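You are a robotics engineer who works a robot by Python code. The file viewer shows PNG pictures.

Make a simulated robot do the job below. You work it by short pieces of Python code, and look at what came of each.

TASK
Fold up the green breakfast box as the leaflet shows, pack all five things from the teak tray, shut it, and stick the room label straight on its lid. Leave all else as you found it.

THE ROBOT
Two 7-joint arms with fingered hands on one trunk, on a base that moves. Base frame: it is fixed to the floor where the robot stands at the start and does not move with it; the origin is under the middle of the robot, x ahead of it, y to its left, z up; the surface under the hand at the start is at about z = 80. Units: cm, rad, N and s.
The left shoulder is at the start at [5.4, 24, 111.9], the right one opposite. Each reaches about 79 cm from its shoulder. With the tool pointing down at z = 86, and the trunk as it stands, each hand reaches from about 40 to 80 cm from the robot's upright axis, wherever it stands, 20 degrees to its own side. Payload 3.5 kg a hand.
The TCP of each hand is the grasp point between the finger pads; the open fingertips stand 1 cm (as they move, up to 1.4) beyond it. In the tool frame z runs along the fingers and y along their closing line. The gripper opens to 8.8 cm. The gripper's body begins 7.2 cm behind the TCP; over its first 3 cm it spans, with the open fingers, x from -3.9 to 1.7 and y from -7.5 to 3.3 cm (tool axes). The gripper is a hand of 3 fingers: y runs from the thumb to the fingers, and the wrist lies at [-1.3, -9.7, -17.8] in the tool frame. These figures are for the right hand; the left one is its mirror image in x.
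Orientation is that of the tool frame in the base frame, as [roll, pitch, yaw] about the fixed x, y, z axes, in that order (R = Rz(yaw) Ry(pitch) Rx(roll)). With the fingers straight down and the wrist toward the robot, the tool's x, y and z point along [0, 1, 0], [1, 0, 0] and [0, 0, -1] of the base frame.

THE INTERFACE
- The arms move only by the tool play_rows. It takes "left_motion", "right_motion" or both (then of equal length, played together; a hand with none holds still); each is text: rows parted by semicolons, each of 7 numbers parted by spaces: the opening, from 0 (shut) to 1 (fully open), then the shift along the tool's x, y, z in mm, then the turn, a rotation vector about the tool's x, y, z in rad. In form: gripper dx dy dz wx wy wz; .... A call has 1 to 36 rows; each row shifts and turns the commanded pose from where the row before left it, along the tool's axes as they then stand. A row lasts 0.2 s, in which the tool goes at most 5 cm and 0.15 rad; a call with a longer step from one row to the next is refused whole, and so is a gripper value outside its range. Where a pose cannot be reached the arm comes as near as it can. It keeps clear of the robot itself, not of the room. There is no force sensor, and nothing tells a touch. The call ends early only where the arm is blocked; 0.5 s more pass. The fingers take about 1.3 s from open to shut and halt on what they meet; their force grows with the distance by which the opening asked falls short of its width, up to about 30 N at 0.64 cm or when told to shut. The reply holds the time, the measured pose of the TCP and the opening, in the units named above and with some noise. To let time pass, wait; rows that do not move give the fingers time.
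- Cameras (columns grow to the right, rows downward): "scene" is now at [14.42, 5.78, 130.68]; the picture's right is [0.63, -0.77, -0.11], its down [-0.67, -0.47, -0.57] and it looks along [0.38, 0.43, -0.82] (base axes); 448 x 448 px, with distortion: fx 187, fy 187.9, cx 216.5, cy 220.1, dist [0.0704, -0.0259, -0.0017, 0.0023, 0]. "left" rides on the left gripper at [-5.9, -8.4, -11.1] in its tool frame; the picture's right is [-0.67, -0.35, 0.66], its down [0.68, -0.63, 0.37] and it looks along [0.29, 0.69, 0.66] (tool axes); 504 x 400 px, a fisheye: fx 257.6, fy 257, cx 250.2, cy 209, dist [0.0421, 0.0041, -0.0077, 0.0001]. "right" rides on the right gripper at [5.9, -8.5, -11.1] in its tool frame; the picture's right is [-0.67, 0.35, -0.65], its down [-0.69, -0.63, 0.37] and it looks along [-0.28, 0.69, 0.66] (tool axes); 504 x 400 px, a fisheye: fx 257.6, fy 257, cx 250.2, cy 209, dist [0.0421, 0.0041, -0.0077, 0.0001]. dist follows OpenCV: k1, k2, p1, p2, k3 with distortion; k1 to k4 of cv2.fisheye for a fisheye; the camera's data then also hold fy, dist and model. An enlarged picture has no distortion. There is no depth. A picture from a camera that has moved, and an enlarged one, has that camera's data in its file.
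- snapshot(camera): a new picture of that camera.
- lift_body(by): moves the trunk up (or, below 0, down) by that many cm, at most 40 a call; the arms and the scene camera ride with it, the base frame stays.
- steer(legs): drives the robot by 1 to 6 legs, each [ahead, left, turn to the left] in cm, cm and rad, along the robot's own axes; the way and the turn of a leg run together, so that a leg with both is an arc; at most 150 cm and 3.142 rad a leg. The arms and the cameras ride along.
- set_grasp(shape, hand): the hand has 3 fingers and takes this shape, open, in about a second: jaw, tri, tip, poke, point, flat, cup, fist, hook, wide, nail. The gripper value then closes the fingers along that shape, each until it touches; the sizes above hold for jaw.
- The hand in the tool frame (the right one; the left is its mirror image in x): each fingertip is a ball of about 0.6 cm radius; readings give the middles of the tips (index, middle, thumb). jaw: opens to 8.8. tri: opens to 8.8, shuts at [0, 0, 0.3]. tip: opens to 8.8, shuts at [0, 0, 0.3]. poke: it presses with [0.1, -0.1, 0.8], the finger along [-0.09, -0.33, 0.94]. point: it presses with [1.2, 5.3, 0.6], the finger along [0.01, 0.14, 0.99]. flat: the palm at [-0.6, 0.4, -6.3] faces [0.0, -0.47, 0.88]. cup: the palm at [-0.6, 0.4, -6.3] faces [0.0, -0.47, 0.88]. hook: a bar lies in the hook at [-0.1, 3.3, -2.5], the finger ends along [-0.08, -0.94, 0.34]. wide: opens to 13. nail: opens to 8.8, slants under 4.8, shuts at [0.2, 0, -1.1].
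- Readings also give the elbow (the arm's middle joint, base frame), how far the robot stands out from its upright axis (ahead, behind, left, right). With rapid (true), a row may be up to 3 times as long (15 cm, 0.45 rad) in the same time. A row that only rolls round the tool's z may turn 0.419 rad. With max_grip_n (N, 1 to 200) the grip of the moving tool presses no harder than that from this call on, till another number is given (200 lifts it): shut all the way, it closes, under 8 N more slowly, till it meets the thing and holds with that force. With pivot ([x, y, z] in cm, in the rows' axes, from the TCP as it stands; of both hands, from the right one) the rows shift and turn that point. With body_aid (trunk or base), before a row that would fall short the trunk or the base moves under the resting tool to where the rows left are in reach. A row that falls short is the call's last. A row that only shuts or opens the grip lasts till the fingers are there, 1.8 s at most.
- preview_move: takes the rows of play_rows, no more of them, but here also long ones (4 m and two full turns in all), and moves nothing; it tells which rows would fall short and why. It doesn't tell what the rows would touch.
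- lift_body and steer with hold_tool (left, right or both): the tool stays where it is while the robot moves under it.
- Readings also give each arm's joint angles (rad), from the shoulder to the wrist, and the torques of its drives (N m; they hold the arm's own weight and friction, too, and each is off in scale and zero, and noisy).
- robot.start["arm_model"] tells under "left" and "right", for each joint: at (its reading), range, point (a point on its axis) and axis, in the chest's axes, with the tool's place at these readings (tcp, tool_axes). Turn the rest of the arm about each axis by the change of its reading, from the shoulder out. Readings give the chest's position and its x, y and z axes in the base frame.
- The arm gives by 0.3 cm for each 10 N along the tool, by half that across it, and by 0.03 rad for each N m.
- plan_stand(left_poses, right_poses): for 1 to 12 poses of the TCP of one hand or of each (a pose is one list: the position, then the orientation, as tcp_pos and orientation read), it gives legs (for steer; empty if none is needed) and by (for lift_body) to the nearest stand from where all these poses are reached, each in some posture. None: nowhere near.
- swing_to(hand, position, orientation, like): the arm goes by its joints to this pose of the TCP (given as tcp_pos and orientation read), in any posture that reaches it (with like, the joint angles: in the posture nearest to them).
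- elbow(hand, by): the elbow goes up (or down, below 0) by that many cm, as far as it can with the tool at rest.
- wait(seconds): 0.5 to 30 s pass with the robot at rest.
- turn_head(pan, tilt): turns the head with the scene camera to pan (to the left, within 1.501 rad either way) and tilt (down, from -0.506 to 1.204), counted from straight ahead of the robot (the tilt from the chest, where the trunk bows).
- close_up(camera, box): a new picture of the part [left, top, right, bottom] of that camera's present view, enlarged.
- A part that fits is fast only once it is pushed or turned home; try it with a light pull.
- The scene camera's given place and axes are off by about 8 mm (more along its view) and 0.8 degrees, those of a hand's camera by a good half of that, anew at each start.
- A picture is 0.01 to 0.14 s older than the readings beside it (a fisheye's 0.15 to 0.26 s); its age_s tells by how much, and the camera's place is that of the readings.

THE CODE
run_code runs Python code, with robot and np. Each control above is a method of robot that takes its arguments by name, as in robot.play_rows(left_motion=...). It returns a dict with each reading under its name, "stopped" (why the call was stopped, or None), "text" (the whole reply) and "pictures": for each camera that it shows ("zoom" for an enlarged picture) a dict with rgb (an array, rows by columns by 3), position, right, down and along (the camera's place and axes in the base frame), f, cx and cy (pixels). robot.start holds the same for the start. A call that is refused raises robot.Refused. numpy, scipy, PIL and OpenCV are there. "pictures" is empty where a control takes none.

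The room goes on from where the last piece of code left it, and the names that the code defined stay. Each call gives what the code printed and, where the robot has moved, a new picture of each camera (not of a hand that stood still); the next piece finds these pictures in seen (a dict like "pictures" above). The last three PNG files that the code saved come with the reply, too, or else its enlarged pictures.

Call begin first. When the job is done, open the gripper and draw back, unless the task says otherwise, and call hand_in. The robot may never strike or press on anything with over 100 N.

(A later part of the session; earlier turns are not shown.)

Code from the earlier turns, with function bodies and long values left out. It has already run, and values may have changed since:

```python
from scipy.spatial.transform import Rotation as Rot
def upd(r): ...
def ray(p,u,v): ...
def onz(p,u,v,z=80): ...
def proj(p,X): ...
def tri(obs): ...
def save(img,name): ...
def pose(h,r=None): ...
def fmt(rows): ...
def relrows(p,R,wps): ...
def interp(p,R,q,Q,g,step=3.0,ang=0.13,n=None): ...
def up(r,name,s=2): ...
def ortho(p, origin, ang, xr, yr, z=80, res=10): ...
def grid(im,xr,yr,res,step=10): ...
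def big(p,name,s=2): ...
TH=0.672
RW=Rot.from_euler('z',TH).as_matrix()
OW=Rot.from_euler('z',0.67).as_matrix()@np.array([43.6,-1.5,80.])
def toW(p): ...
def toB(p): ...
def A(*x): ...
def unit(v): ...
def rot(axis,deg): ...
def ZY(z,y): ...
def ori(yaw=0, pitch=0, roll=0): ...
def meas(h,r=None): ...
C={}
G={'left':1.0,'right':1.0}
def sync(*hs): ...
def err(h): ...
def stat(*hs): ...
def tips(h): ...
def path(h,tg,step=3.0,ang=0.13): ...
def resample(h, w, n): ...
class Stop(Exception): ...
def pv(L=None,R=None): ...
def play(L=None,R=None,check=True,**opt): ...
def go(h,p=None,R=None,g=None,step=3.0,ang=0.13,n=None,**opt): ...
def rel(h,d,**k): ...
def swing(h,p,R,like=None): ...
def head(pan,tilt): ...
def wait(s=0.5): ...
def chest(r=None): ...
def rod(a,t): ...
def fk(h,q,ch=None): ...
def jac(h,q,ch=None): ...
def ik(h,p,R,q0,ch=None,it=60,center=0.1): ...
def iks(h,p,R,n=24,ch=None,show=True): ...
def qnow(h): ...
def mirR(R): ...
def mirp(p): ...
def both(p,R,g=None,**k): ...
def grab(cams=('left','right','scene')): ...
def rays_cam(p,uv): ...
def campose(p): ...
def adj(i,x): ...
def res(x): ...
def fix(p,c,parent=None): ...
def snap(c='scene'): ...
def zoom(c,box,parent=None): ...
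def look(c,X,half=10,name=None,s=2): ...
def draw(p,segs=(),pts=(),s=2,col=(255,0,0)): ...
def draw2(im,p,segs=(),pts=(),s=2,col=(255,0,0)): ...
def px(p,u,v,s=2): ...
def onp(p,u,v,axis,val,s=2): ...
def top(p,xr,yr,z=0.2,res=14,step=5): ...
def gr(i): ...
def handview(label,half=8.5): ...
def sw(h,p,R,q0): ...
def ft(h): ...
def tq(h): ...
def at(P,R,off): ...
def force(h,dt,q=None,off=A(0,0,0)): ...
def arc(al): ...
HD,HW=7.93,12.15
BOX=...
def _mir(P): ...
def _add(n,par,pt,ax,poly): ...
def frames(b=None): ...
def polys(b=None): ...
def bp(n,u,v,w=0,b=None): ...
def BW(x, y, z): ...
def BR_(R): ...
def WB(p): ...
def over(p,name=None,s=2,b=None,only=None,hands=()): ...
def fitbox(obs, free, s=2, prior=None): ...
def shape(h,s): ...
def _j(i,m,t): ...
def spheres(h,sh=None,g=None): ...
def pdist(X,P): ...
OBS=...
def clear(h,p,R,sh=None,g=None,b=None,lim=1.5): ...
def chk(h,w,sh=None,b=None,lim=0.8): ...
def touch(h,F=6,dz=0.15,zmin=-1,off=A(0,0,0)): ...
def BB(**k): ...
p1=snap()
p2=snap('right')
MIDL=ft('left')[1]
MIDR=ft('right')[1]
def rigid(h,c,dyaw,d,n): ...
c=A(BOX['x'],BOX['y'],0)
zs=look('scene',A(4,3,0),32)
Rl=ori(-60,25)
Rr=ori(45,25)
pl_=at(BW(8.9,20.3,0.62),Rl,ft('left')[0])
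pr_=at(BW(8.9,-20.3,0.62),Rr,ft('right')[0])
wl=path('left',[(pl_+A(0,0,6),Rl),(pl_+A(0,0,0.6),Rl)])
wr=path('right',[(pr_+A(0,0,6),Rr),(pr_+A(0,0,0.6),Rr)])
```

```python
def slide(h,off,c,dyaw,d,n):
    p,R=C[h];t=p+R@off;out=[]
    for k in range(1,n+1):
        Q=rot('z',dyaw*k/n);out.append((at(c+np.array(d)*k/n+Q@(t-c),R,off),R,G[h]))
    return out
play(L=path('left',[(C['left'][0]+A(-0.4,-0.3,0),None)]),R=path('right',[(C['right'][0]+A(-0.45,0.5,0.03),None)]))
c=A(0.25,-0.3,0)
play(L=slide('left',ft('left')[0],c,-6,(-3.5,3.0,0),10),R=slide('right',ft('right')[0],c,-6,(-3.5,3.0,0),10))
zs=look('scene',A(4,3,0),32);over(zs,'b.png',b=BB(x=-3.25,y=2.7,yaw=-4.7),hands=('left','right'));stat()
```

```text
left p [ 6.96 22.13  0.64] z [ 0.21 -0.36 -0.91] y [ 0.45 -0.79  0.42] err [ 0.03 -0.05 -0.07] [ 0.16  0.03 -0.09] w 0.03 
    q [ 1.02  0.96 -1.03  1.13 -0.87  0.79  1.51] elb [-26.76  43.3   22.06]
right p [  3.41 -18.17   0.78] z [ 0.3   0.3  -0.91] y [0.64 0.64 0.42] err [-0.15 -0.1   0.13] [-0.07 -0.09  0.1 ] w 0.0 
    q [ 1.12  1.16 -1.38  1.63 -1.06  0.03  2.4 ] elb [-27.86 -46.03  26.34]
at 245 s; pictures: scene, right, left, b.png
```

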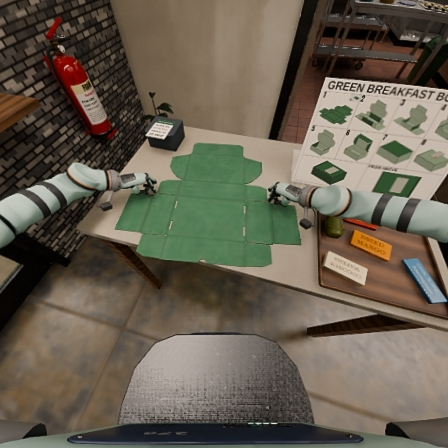

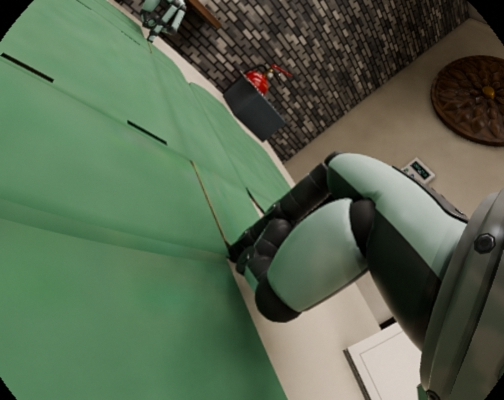

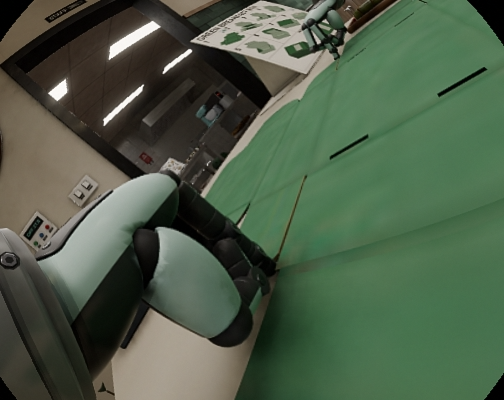

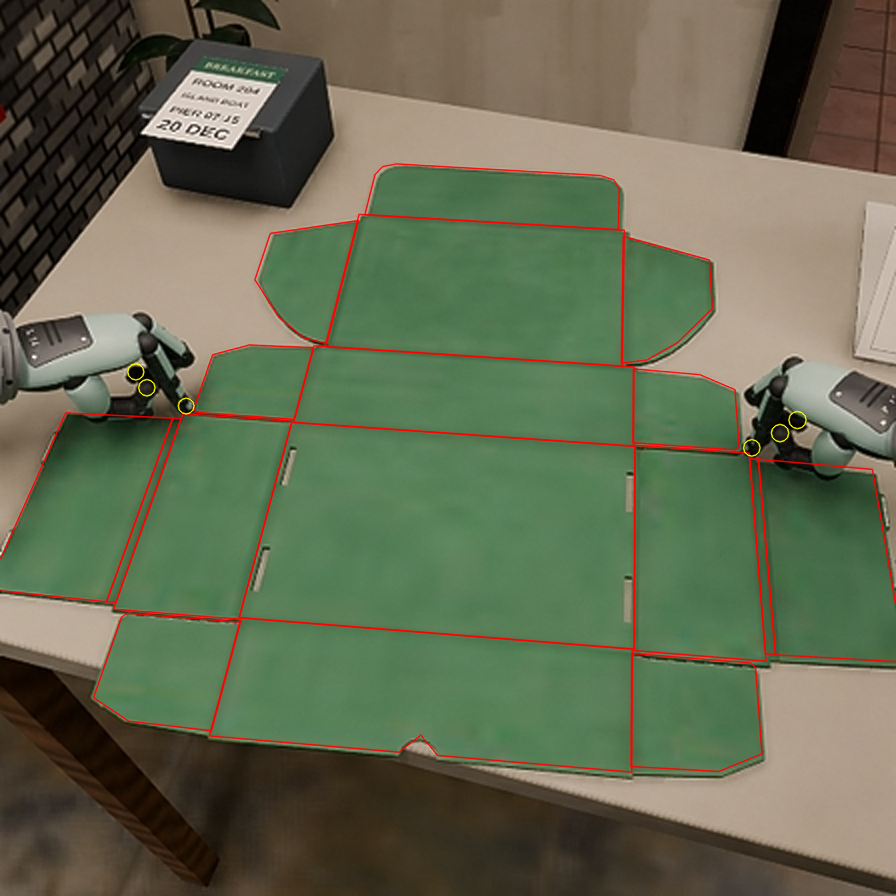

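```python
def slide2(h,off,c,dyaw,d,n,R1):
    w=slide(h,off,c,dyaw,d,n);R0=C[h][1];rv=Rot.from_matrix(R1@R0.T).as_rotvec();out=[]
    for k,(p,R,g) in enumerate(w):
        Q=Rot.from_rotvec(rv*(k+1)/n).as_matrix()@R0;out.append((at(p+R@off,Q,off),Q,g))
    return out
c=A(-3.3,2.6,0)
wl=slide2('left',ft('left')[0],c,-9.8,(-9.7,6.4,0),20,ori(-70,25));wr=slide2('right',ft('right')[0],c,-9.8,(-9.7,6.4,0),20,ori(70,25))
q=qnow('right')
for p,R,g in wr[::4]:
    q,e,m,_=ik('right',p,R,q,center=0);print(q,round(m,2))
play(L=wl,R=wr)
BOX.update(x=-13.05,y=9.0,yaw=-14.6)
zs=look('scene',A(-6,7,0),32);over(zs,'b.png',hands=('left','right'));stat()
```

```text
[ 1.11  1.15 -1.37  1.63 -1.07  0.04  2.39] 0.61
[ 1.02  1.16 -1.26  1.7  -1.11  0.12  2.31] 0.7
[ 0.95  1.17 -1.19  1.76 -1.13  0.2   2.21] 0.75
[ 0.9   1.18 -1.14  1.82 -1.13  0.26  2.13] 0.7
[ 0.86  1.18 -1.12  1.87 -1.13  0.31  2.06] 0.64
left p [ 0.49 26.65  0.77] z [ 0.15 -0.39 -0.91] y [ 0.31 -0.85  0.42] err [0.08 0.09 0.06] [ 0.29 -0.01  0.23] w 0.03 
    q [ 0.9   1.13 -0.98  1.26 -0.84  1.    1.28] elb [-30.83  47.37  22.92]
right p [ -9.76 -12.67   0.65] z [ 0.15  0.39 -0.91] y [0.31 0.85 0.42] err [-0.06 -0.25 -0.  ] [-0.21 -0.11 -0.13] w 0.0 
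    q [ 0.83  1.2  -1.1   1.93 -1.17  0.35  2.04] elb [-32.43 -48.53  23.13]
at 250 s; pictures: scene, right, left, b.png
```

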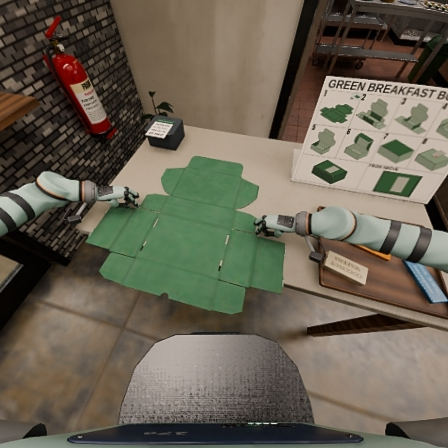

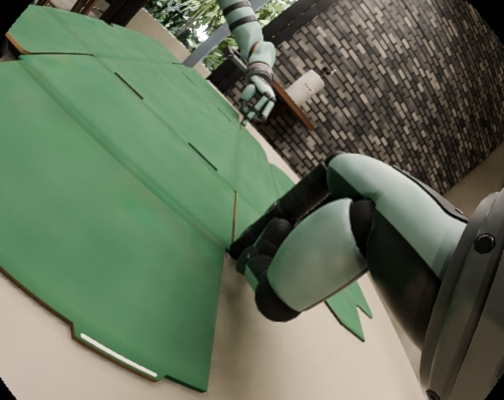

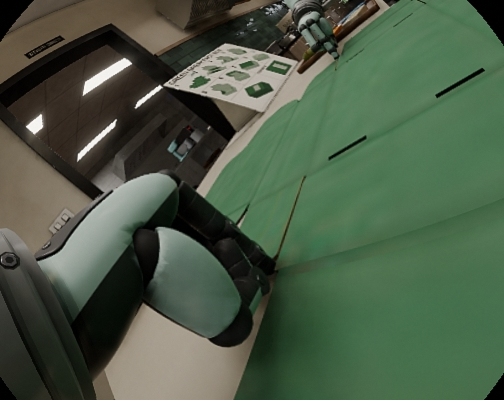

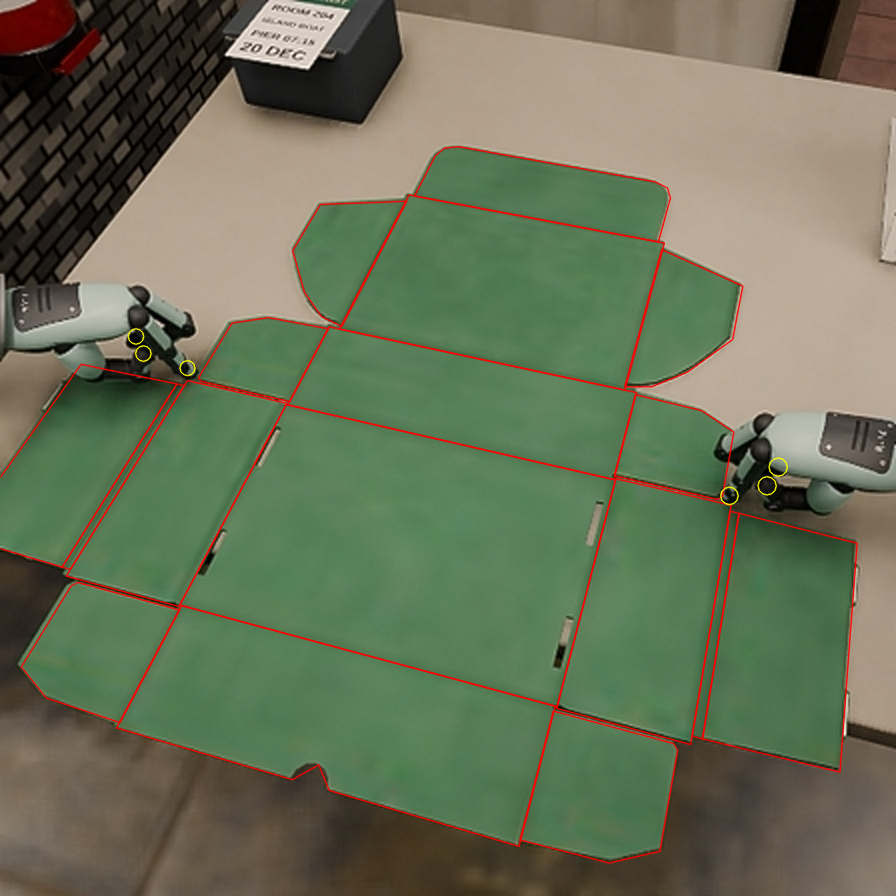

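```python
play(L=path('left',[(C['left'][0]+A(0.5,0.3,3),None),(A(-3,20,20),ori(-70,15))]),R=path('right',[(C['right'][0]+A(0.5,-0.3,3),None),(A(-3,-16,20),ori(70,15))]))
r=upd(robot.steer(legs=[[-9.7,23.3,0],[0,0,-0.268]]));print(r['stopped'],r['robot x, y, heading'])
def reframe():
    global TH,RW,OW,OBS
    Rz=rot('z',BOX['yaw']);t=A(BOX['x'],BOX['y'],0)
    OBS={k:(v-t)@Rz for k,v in OBS.items()}
    for h in C: C[h]=((C[h][0]-t)@Rz,Rz.T@C[h][1])
    OW=toB(t);TH=TH+np.radians(BOX['yaw']);RW=Rot.from_euler('z',TH).as_matrix();BOX.update(x=0,y=0,yaw=0)
reframe();wait(0.6);sync()
print(chest());stat()
zs=look('scene',A(4,0,0),34);over(zs,'b.png')
save(top(snap(),(-25,62),(-72,42),z=0,res=9,step=10),'a.png')
```

```text
None [-30.77, 2.84, 0.416]
(array([-51.55,   0.43,  31.87]), array([[ 0.98,  0.  ,  0.18],
       [-0.  ,  1.  ,  0.  ],
       [-0.18, -0.  ,  0.98]]))
left p [-1.7  20.05 20.08] z [ 0.08 -0.24 -0.97] y [ 0.32 -0.91  0.26] err [0. 0. 0.] [0. 0. 0.] w 0.03 
    q [ 1.37  1.42 -1.11  1.78 -1.11  0.94  2.08] elb [-29.72  49.3   35.38]
right p [ -2.15 -16.17  19.91] z [ 0.09  0.24 -0.97] y [0.34 0.9  0.26] err [0. 0. 0.] [0. 0. 0.] w 0.0 
    q [ 1.39  1.37 -1.11  1.84 -1.21  0.87  2.26] elb [-28.58 -47.84  35.57]
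at 255 s; pictures: scene, right, left, b.png, a.png
```

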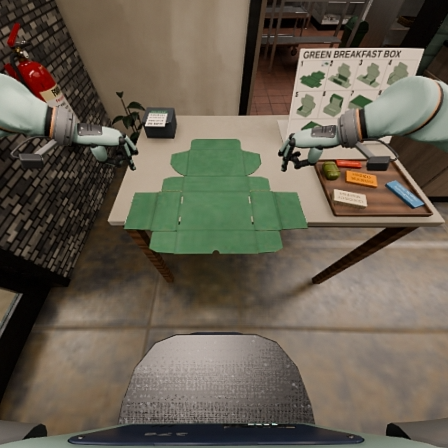

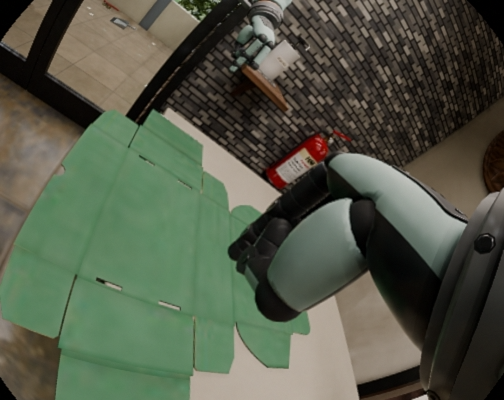

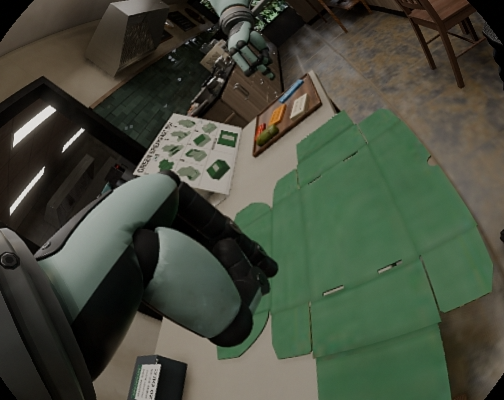

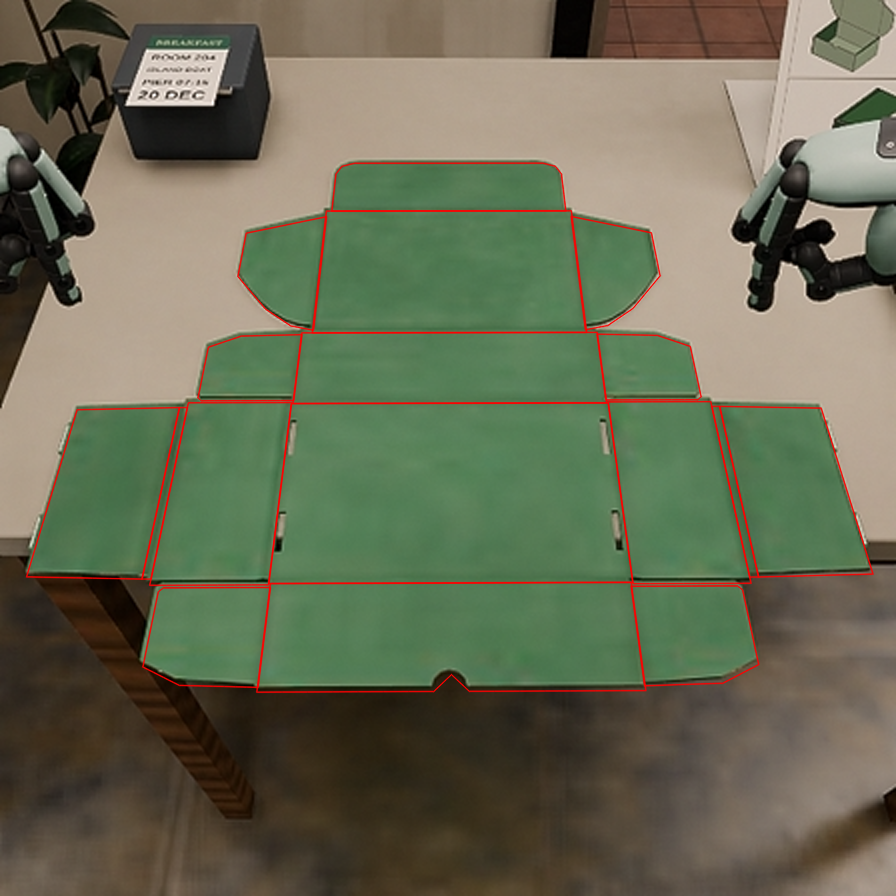

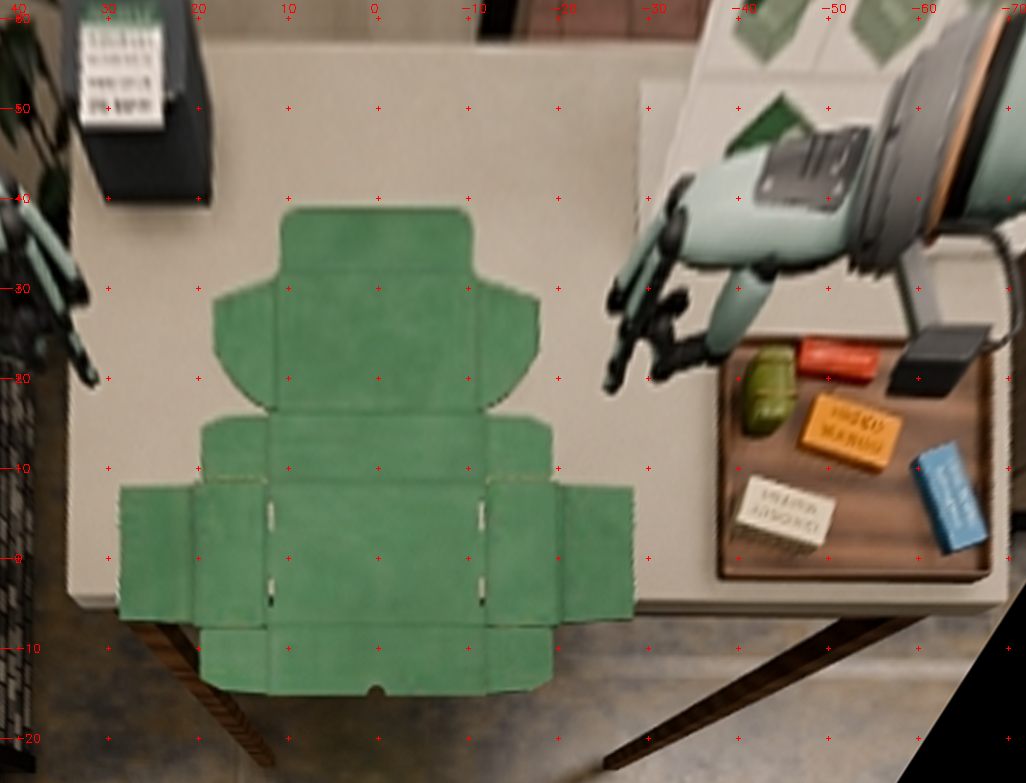

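```python
BOX.update(x=0.2,y=0.1)
OBS['table']=A((-4,34.3,0),(57,34.3,0),(57,-70,0),(-4,-70,0))
shape('left','jaw');shape('right','point');wait(0.6)
PT={'right':ft('right')[0]};print(PT)
go('left',A(4,2,8),ori(-90,1));go('left',A(4,2,1.5));touch('left',10,zmin=0.3)
Rp=ori(30,45)
def onpanel(n,u,v,ang,gap=0.7,**k): return bp(n,u,v,-gap,BB(**{n:ang},**k))
def tF(a,v=-4): return at(onpanel('F',-HD-6.2,v,a),Rp,PT['right'])
p0=tF(-15)
iks('right',p0,Rp,n=16);print();iks('right',tF(120),Rp,n=16)
w=[(tF(a),Rp,1) for a in range(-15,126,10)]
chk('right',w,b=lambda k:BB(F=max(0,-15+10*k)))
print(clear('left',*C['left'],b=BB(F=130),lim=4))
```

```text
{'right': array([ 1.18,  5.27, -0.04])}
touch left z 0.6 f [ -0.9    0.4  -12.39] err [ 0.15 -0.26  0.4 ]
right [-0.26  0.21 -0.44  2.02  0.85 -0.19 -0.75] margin 0.49 elb [-58.54 -28.81   3.36] wr [-32.34 -17.58  -0.2 ]
right [ 0.02  0.62 -0.82  2.04 -1.06 -0.46  1.62] margin 0.47 elb [-49.91 -39.59   5.44] wr [-32.35 -17.58  -0.22]
right [ 0.5   0.86 -1.4   2.06  1.68  1.07 -1.58] margin 0.46 elb [-36.86 -43.73  10.8 ] wr [-32.34 -17.59  -0.2 ]
right [ 0.6   0.87 -1.51  2.06 -0.83 -1.17  2.21] margin 0.46 elb [-34.55 -43.54  11.89] wr [-32.34 -17.58  -0.22]
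right [-0.33  0.03 -0.32  2.02 -2.1   0.39  1.78] margin 0.43 elb [-60.17 -23.59   3.59] wr [-32.35 -17.58  -0.22]

right [ 0.03  0.21 -0.36  2.11  0.47 -0.54 -0.04] margin 0.40 elb [-49.6  -29.08   1.5 ] wr [-24.04 -17.58   7.8 ]
right [ 0.41  0.78 -0.88  2.13 -0.45 -0.71  1.49] margin 0.38 elb [-38.19 -42.54   9.15] wr [-24.04 -17.58   7.78]
right [ 0.76  0.95 -1.31  2.14 -0.52 -1.01  2.01] margin 0.37 elb [-30.64 -44.34  15.89] wr [-24.04 -17.58   7.78]
right [ 0.94  0.97 -1.51  2.14  2.02  1.15 -1.58] margin 0.37 elb [-27.56 -43.85  18.89] wr [-24.04 -17.59   7.8 ]
right [-0.07 -0.17 -0.14  2.1  -2.66  0.78  2.09] margin 0.20 elb [-52.13 -18.52   1.83] wr [-24.04 -17.58   7.78]
clear right {'F:idx': (-0.7, 2), 'F:mid': (0.5, 2)}
{'base:idx': -0.3, 'base:mid': -0.4, 'base:thumb': -0.4, 'F:cam': 3.8, 'B:idx': 3.9, 'B:mid': 2.5, 'B:thumb': 3.4, 'table:idx': -0.1, 'table:mid': -0.2, 'table:thumb': -0.2}
at 264 s; pictures: scene, right, left
```

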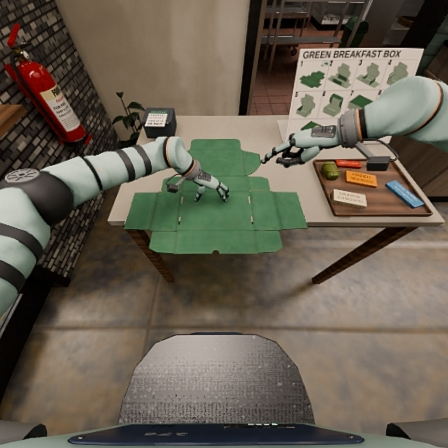

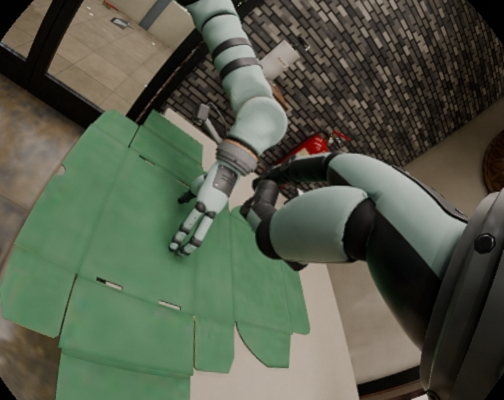

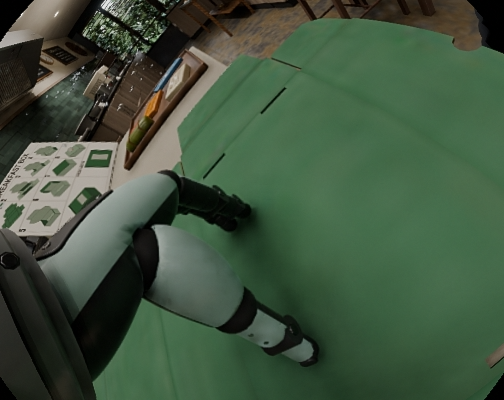

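```python
def tipto(h,P,R=None,off=None):
    R=C[h][1] if R is None else R;off=PT[h] if off is None else off
    return (at(P,R,off),R)
sw('right',*tipto('right',A(-12,-10,12),Rp),[0.9,1.1,-1.4,2.2,-0.6,-1.1,2.1])
w=path('right',[tipto('right',A(-17.5,-4,3)),tipto('right',A(-17.5,-4,-2.3)),(tF(-15),Rp)])
chk('right',w);play(R=w)
t1=tq('right')
log=[]
for al in ((-8,0,8,16,24,32,40),(48,56,64,72,80,90)):
    play(R=[(tF(a),Rp,1) for a in al]);print(al[-1],force('right',tq('right')-t1),err('right')[0],ft('right')[0])
stat()
zs=look('scene',A(0,0,3),24);over(zs,'b.png',b=BB(F=90),hands=('right',))
```

```text
sw right [ 0.22  1.1  -0.77  2.5  -0.4  -0.8   1.58] e 0.00 m 0.01 elb [-43.12 -49.57  15.73]
clear right {'F:idx': (0.4, 8)}
40 [6.62 3.11 1.92] [-0.17  0.07  0.15] [ 1.24  5.24 -0.03]
90 [9.16 0.41 2.55] [-0.1   0.12  0.03] [1.19 5.   0.  ]
left p [4.33 1.8  1.35] z [ 0.01 -0.03 -1.  ] y [ 0.   -1.    0.03] err [ 0.33 -0.2   0.75] [-0.64 -0.34  0.04] w 8.66 
    q [ 1.46  0.55 -1.37  1.02 -1.34  1.06  1.77] elb [-16.75  29.43  26.  ]
right p [-11.14  -6.65   2.58] z [ 0.61  0.36 -0.71] y [0.61 0.36 0.71] err [-0.1   0.12  0.03] [-0.1   0.06  0.54] w 8.06 
    q [ 0.3   0.78 -0.86  2.23 -0.45 -0.73  1.42] elb [-41.45 -42.66   8.7 ]
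at 273 s; pictures: scene, right, b.png
```

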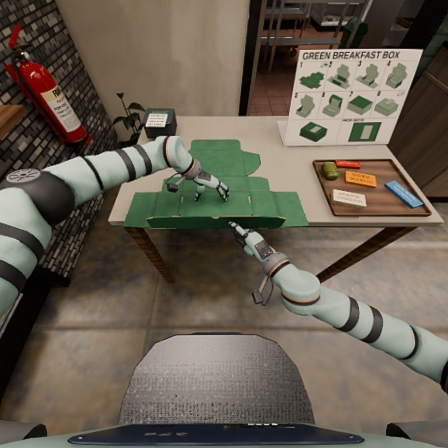

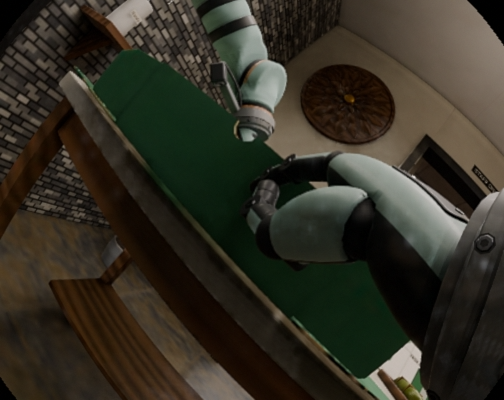

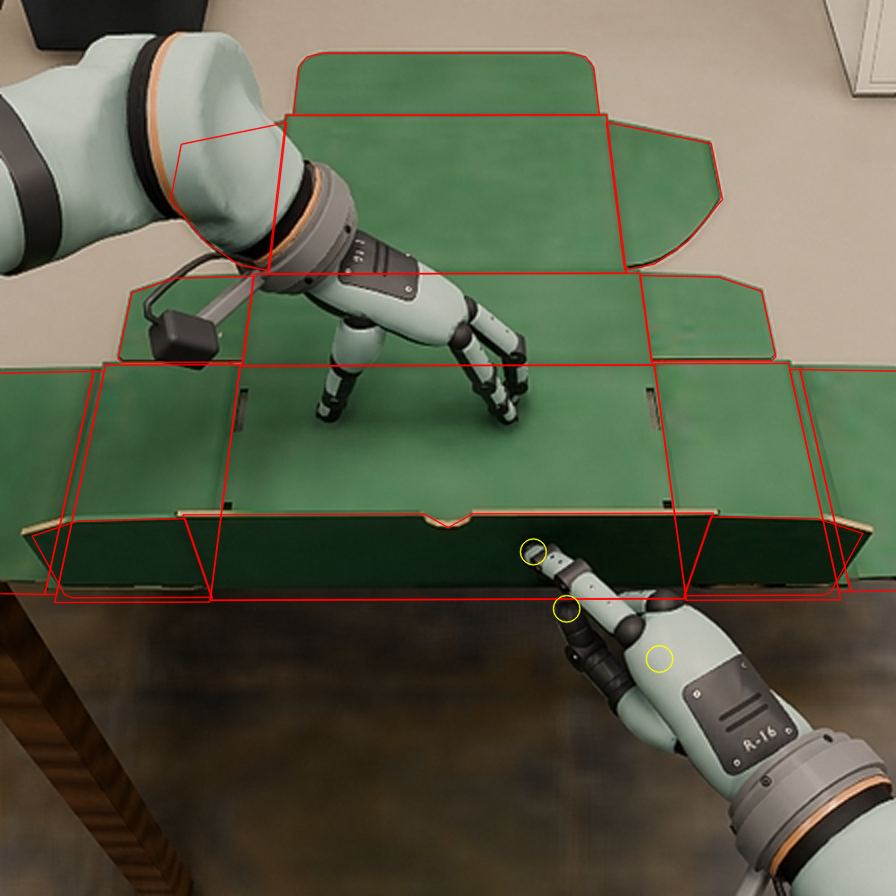

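```python
ta,qa=tq('right'),qnow('right');tl=tq('left')
LOG=[]
for a in (82,74,66,58,50,42):
    play(R=[(tF(a),Rp,1)]);print(a,tq('right'),err('right')[0],ft('right')[0],'L',force('left',tq('left')-tl),err('left')[0])
    LOG.append((a,look('scene',A(0,0,3),24)))
ims=[over(z,s=1,b=BB(F=a)) for a,z in LOG]
save(np.vstack([np.hstack(ims[:3]),np.hstack(ims[3:])]),'a.png')
over(LOG[-1][1],'b.png',b=BB(F=60),hands=('right',));print(ta)
```

```text
82 [ 3.8   2.93  5.18  4.58 -0.91 -0.29  0.29] [-0.19  0.09 -0.05] [ 1.04  5.3  -0.04] L [-0.42  0.41  3.8 ] [ 0.3  -0.14  0.45]
74 [ 2.49  2.98  4.15  4.18 -0.53 -0.05  0.21] [-0.07  0.01  0.1 ] [ 1.11  5.69 -0.1 ] L [0.11 0.12 4.99] [ 0.12 -0.16  0.56]
66 [ 2.88  3.64  3.68  4.31 -0.4  -0.21  0.15] [-0.05  0.07  0.11] [ 1.23  5.41 -0.08] L [0.32 1.42 5.06] [ 0.11 -0.18  0.55]
58 [ 2.17  2.81  3.07  4.82 -0.5  -0.05  0.11] [-0.09 -0.07  0.08] [ 1.13  5.16 -0.01] L [0.56 1.74 5.7 ] [ 0.11 -0.21  0.53]
50 [ 2.24  2.77  3.05  4.42 -0.3   0.13  0.16] [0.08 0.08 0.02] [ 1.07  5.31 -0.02] L [0.4  0.79 6.27] [ 0.1  -0.14  0.54]
42 [ 1.96  3.25  2.75  4.89 -0.27 -0.02  0.16] [-0.05  0.05  0.04] [ 1.07  5.31 -0.02] L [0.84 0.04 5.38] [ 0.09 -0.12  0.55]
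[ 4.54  3.29  5.85  4.43 -0.94 -0.93  0.24]
at 277 s; pictures: scene, right, left, a.png, b.png
```

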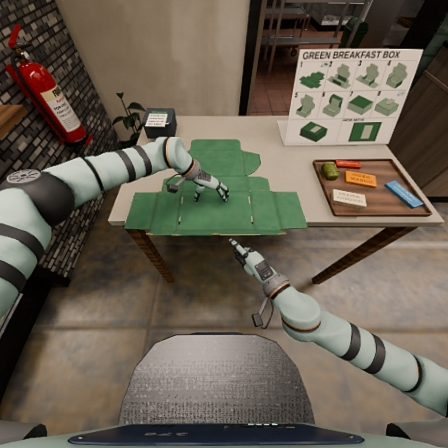

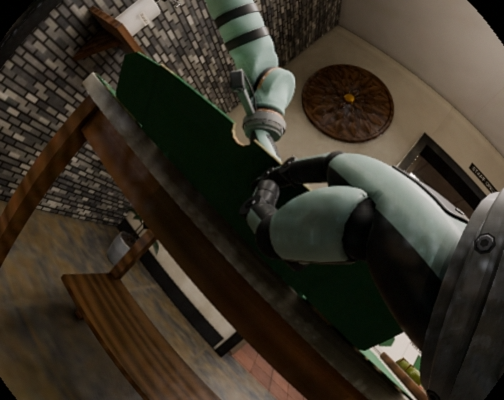

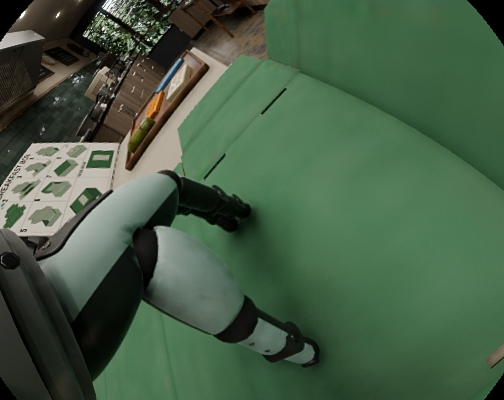

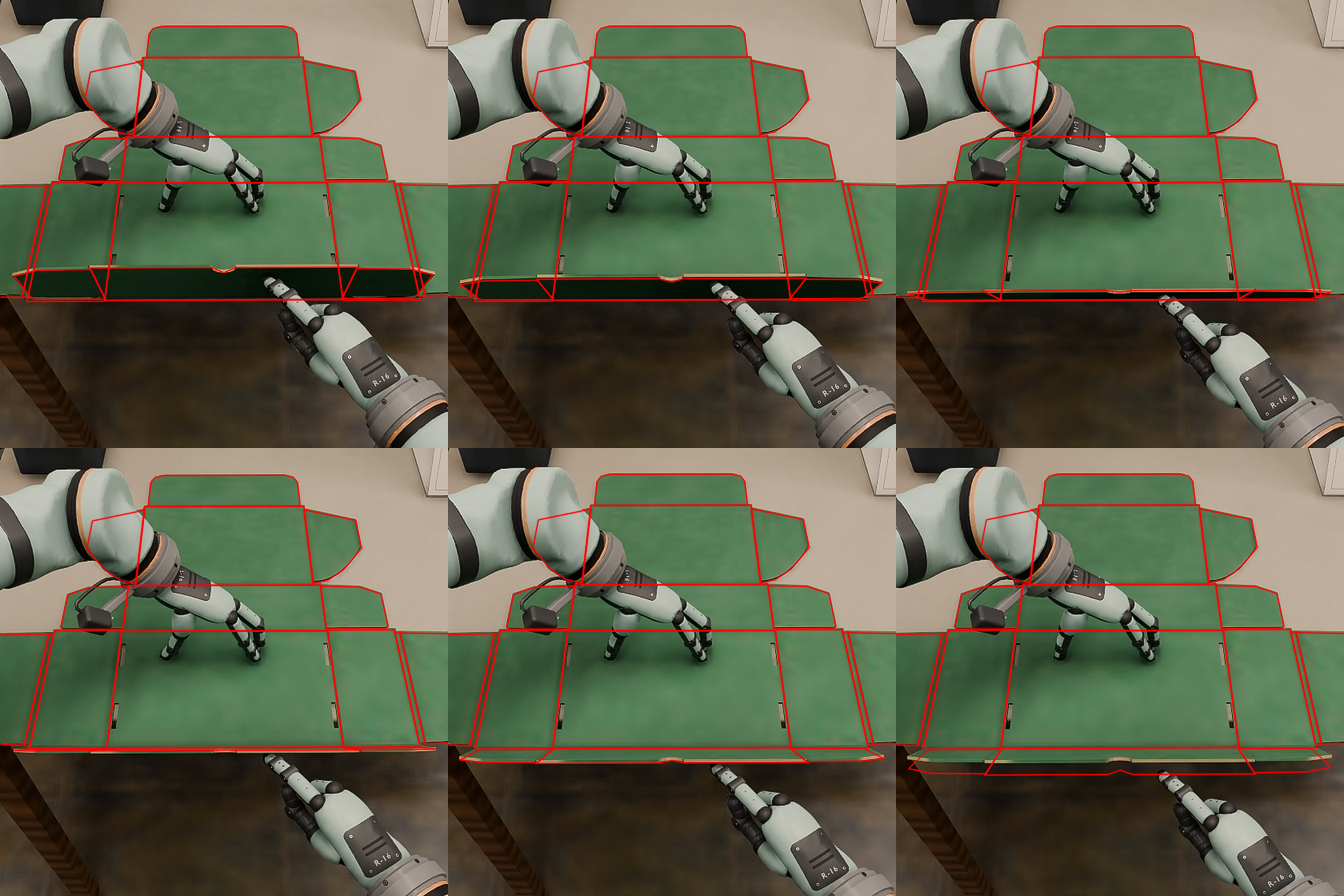

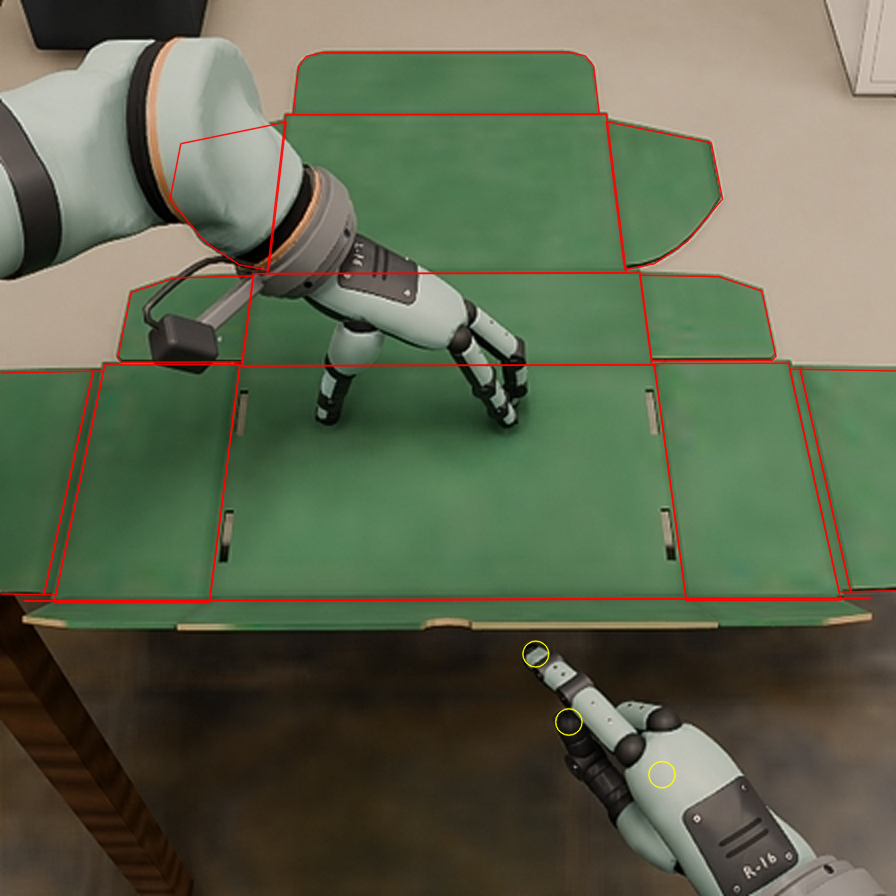

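```python
play(R=[(tF(a),Rp,1) for a in (50,60,70,80,90,98,106,114,122,130)])
print(err('right')[0],ft('right')[0],err('left')[0])
z1=look('scene',A(0,0,3),24);over(z1,'a.png',b=BB(F=130),hands=('right',))
play(R=[(tF(a),Rp,1) for a in (122,114,106,98,90,82,74,66)])
wait(1)
z2=look('scene',A(0,0,3),24);over(z2,'b.png',b=BB(F=90),hands=('right',));
```

```text
[-0.27  0.07  0.2 ] [ 1.27  5.48 -0.13] [ 0.09 -0.13  0.56]
at 284 s; pictures: scene, right, left, a.png, b.png
```

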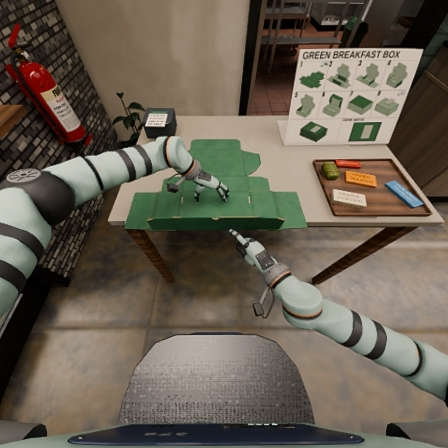

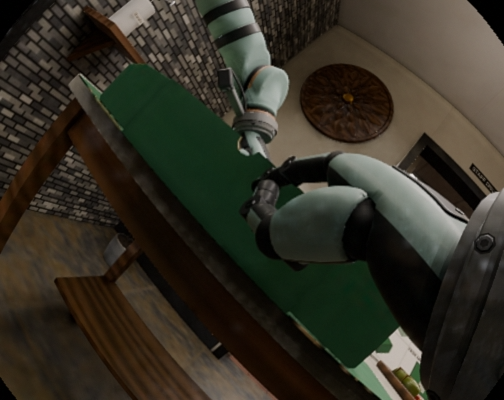

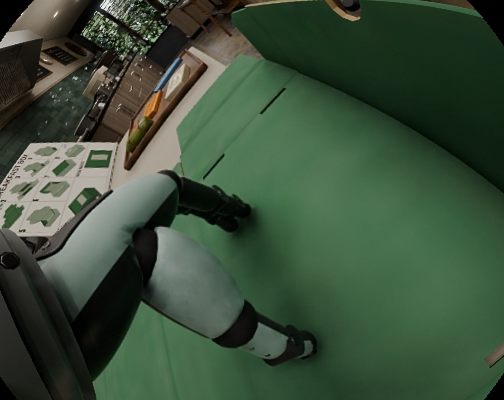

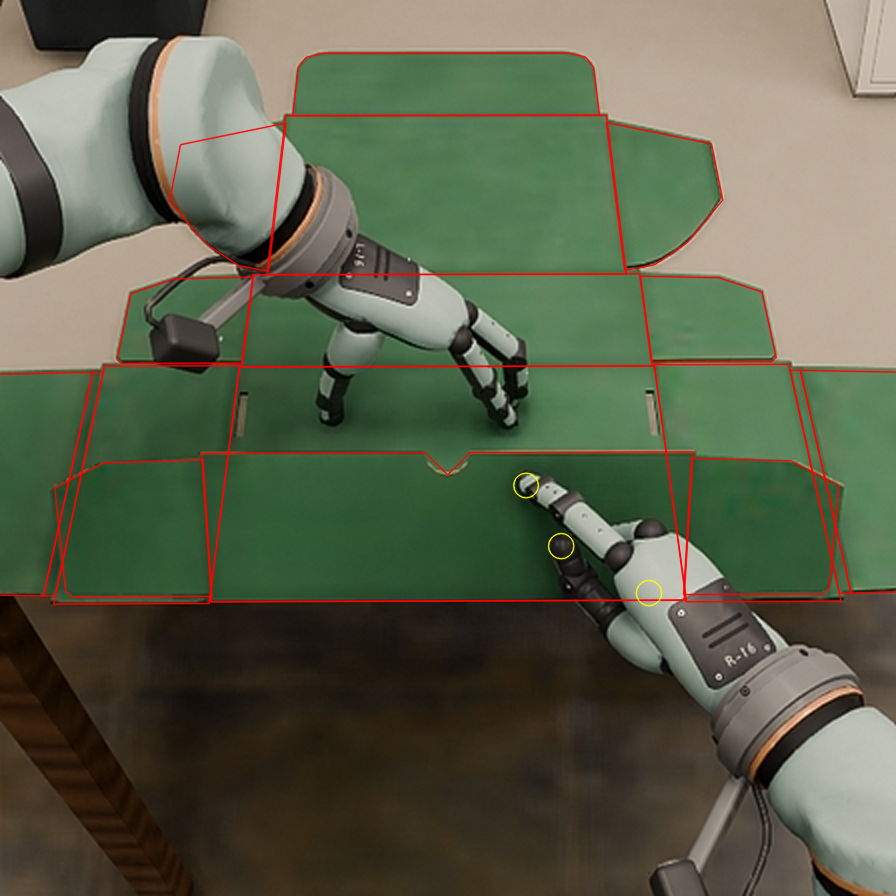

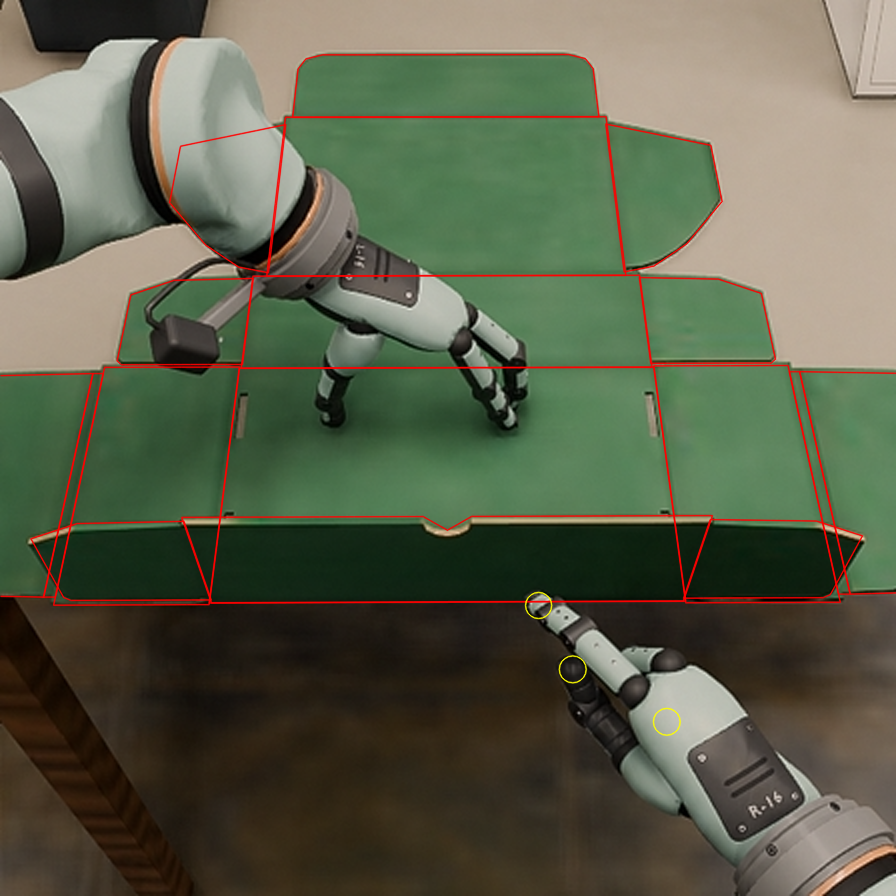

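```python
BOX.update(F=88)
play(L=path('left',[(A(4,2,6),None),(A(0,22,17),ori(-75,10))]),R=path('right',[(A(-14,-14,10),None),(A(-2,-22,18),ori(70,25))]))
stat()
r=upd(robot.steer(legs=[[17,0,0]]));print(r['stopped'],r['robot x, y, heading'],r['stands out'])
head(0,1.05);wait(0.5);sync();stat();print(chest())
zs=look('scene',A(8,0,0),32);over(zs,'b.png');
```

```text
left p [ 0.07 22.1  17.01] z [ 0.05 -0.17 -0.98] y [ 0.26 -0.95  0.17] err [0.07 0.1  0.01] [ 0.11 -0.21  0.06] w 8.09 
    q [ 1.39  1.34 -1.16  1.62 -1.16  1.09  1.89] elb [-27.86  48.1   34.71]
right p [ -2.01 -22.02  17.81] z [ 0.14  0.39 -0.91] y [0.31 0.85 0.42] err [-0.01 -0.02 -0.19] [-0.22  0.2   0.14] w 8.05 
    q [ 0.71  1.09 -0.22  1.74  2.31 -1.31 -0.42] elb [-32.04 -47.69  21.1 ]
None [-14.31, 10.71, 0.418] [57.8, 25.3, 54.7, 56.0]
left p [17.62 22.1  16.93] z [ 0.05 -0.17 -0.98] y [ 0.25 -0.95  0.17] err [0. 0. 0.] [0. 0. 0.] w 8.09 
    q [ 1.38  1.34 -1.16  1.62 -1.16  1.09  1.89] elb [-10.49  48.08  34.57]
right p [ 15.41 -21.93  17.82] z [ 0.14  0.39 -0.91] y [0.31 0.85 0.42] err [0. 0. 0.] [0. 0. 0.] w 8.05 
    q [ 0.71  1.09 -0.22  1.74  2.31 -1.31 -0.42] elb [-14.96 -47.96  21.18]
(array([-34.09,   0.38,  31.9 ]), array([[ 0.98,  0.  ,  0.18],
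       [-0.  ,  1.  , -0.  ],
       [-0.18,  0.  ,  0.98]]))
at 295 s; pictures: scene, right, left, b.png
```

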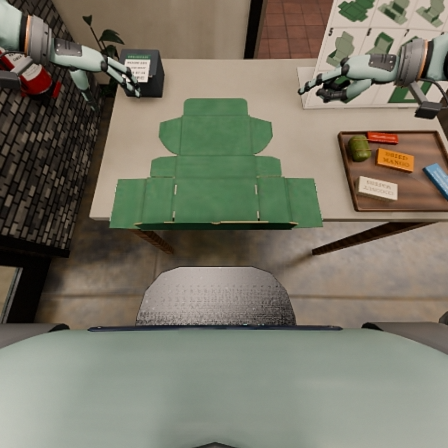

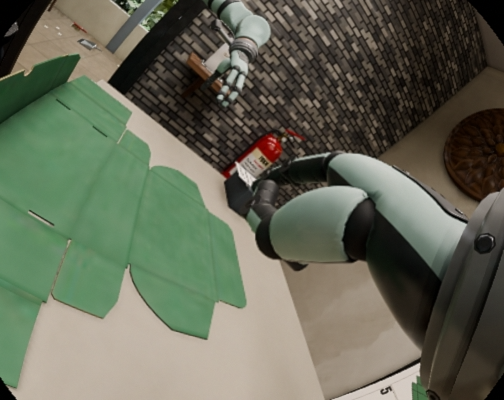

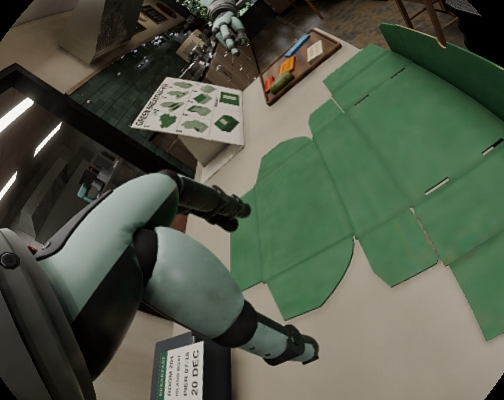

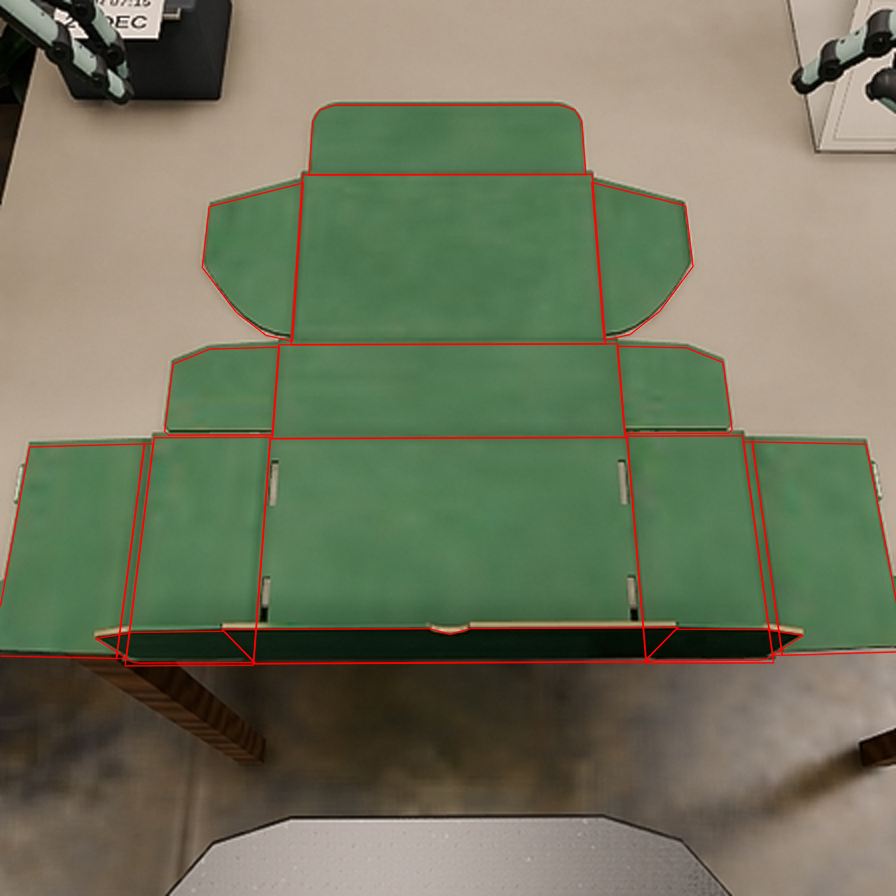

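```python
BOX.update(x=0.4,y=0.1,F=88.5)
shape('left','point');shape('right','poke');wait(0.6)
PT['left']=ft('left')[0];PT['right']=ft('right')[0];print(PT)
Rl=ori(-65,28)
pl_,_=tipto('left',BW(24,20,1.0),Rl)
iks('left',pl_,Rl,n=12)
Rr=rot('y',10)@ori(90,10);print(Rr[:,2])
pr_,_=tipto('right',BW(-6.4,0,0.9),Rr)
iks('right',pr_,Rr,n=12)
print(clear('left',pl_,Rl,lim=3));print(clear('right',pr_,Rr,lim=3))
```

```text
{'right': array([0.16, 0.09, 0.28]), 'left': array([-1.21,  5.32,  0.03])}
left [ 1.15  1.03 -1.44  1.04 -0.27  0.92  0.98] margin 1.00 elb [-7.01 43.79 24.32] wr [17.51 40.73  9.68]
left [ 0.73  0.68 -0.25  1.02 -1.65  1.32  1.37] margin 0.99 elb [-10.99  39.87  13.12] wr [17.52 40.73  9.68]
left [ 0.73  0.42  0.25  1.02  1.87 -1.68 -0.88] margin 0.82 elb [-10.46  34.15   9.92] wr [17.51 40.73  9.69]
left [ 1.42  0.99 -2.03  1.04 -2.29 -1.   -1.97] margin 0.53 elb [-4.   41.51 28.72] wr [17.51 40.73  9.7 ]
left [ 1.26  0.02  1.68  1.04  0.85 -2.36 -1.07] margin 0.42 elb [-2.3  21.25 17.01] wr [17.51 40.73  9.69]
[-0.17  0.17 -0.97]
right [ 0.65  0.64 -0.79  2.15 -2.29  1.36  2.44] margin 0.37 elb [-13.7  -37.91   9.67] wr [ -1.8  -12.67  16.5 ]
right [ 0.74  0.72 -0.91  2.15  1.6  -1.2   0.07] margin 0.36 elb [-11.62 -39.34  12.36] wr [ -1.8  -12.67  16.51]
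right [ 1.88  0.74 -2.21  2.15  1.95  0.15 -0.45] margin 0.36 elb [  0.57 -31.27  38.26] wr [ -1.8  -12.66  16.51]
right [ 1.77  0.8  -2.08  2.16  0.23 -0.06  1.31] margin 0.36 elb [  0.07 -33.79  35.88] wr [ -1.81 -12.67  16.5 ]
right [ 1.74  0.82 -2.04  2.16 -2.36  0.08 -2.47] margin 0.36 elb [ -0.15 -34.52  35.07] wr [ -1.79 -12.67  16.5 ]
{'WL:idx': 1.5, 'table:idx': 0.3, 'table:mid': 0.3, 'table:thumb': 1.2, 'table:cam': 2.3}
{'base:idx': 0.1, 'base:mid': 2.2, 'base:thumb': 2.4, 'F:idx': 0.8, 'F:mid': 2.3, 'F:thumb': 0.6, 'F:palm': 1.8, 'F:wrist': 2.8, 'F:cam': 2.5, 'FR:cam': 2.8, 'table:idx': 1.6, 'table:mid': 2.4}
at 300 s; pictures: scene, right
```

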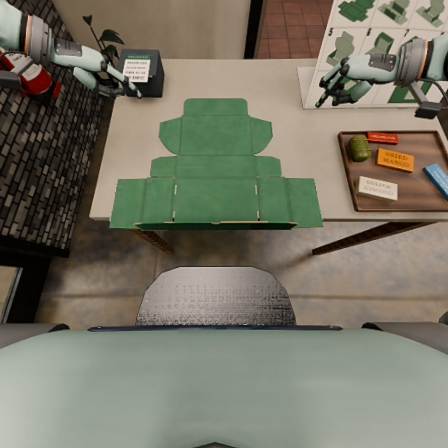

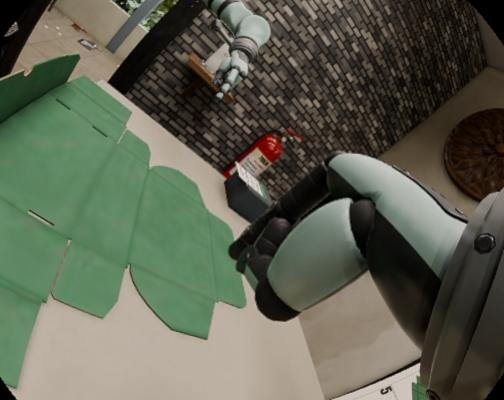

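```python
wl=path('left',[(pl_+A(0,1,7),Rl),(pl_,Rl)]);wr=path('right',[(pr_+A(2,0,13),Rr),(pr_+A(0.3,0,3),Rr),(pr_+A(0,0,0.5),Rr)])
chk('left',wl);chk('right',wr)
play(L=wl,R=wr)
t1=tq('right')
for k in range(5):
    rel('right',(0,0,-0.2),check=False);print(tips('right')[0],force('right',tq('right')-t1))
zs=look('scene',A(8,0,0),32);over(zs,'b.png',hands=('left','right'))
z=look('left',tips('left')[0],8);over(z,'a.png',hands=('left',));stat()
```

```text
clear left {'table:idx': (0.3, 7), 'table:mid': (0.3, 7)}
clear right {'base:idx': (0.6, 14), 'F:thumb': (0.6, 14)}
[-6.07 -0.17  1.2 ] [-0.12  0.04 -0.02]
[-6.02 -0.2   0.89] [-0.19  1.32 -0.71]
[-5.99 -0.16  0.89] [-0.48 -1.1  -3.92]
[-6.12 -0.18  0.88] [-0.19 -1.74 -4.86]
[-6.13 -0.3   0.66] [-0.74 -0.81 -7.18]
left p [23.3  24.74 -1.33] z [ 0.2  -0.43 -0.88] y [ 0.37 -0.8   0.47] err [-0.2  -0.14  0.14] [-0.02  0.05 -0.2 ] w 8.06 
    q [ 0.92  0.97 -0.95  1.07 -0.82  0.97  1.25] elb [-9.66 44.35 20.04]
right p [-5.88 -0.3   0.85] z [-0.17  0.18 -0.97] y [0.03 0.98 0.17] err [-0.08 -0.27  0.22] [ 0.17 -0.2  -0.18] w 0.01 
    q [ 0.73  0.74 -0.91  2.16  1.6  -1.19  0.05] elb [-12.02 -39.61  12.18]
at 308 s; pictures: scene, right, left, b.png, a.png
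```

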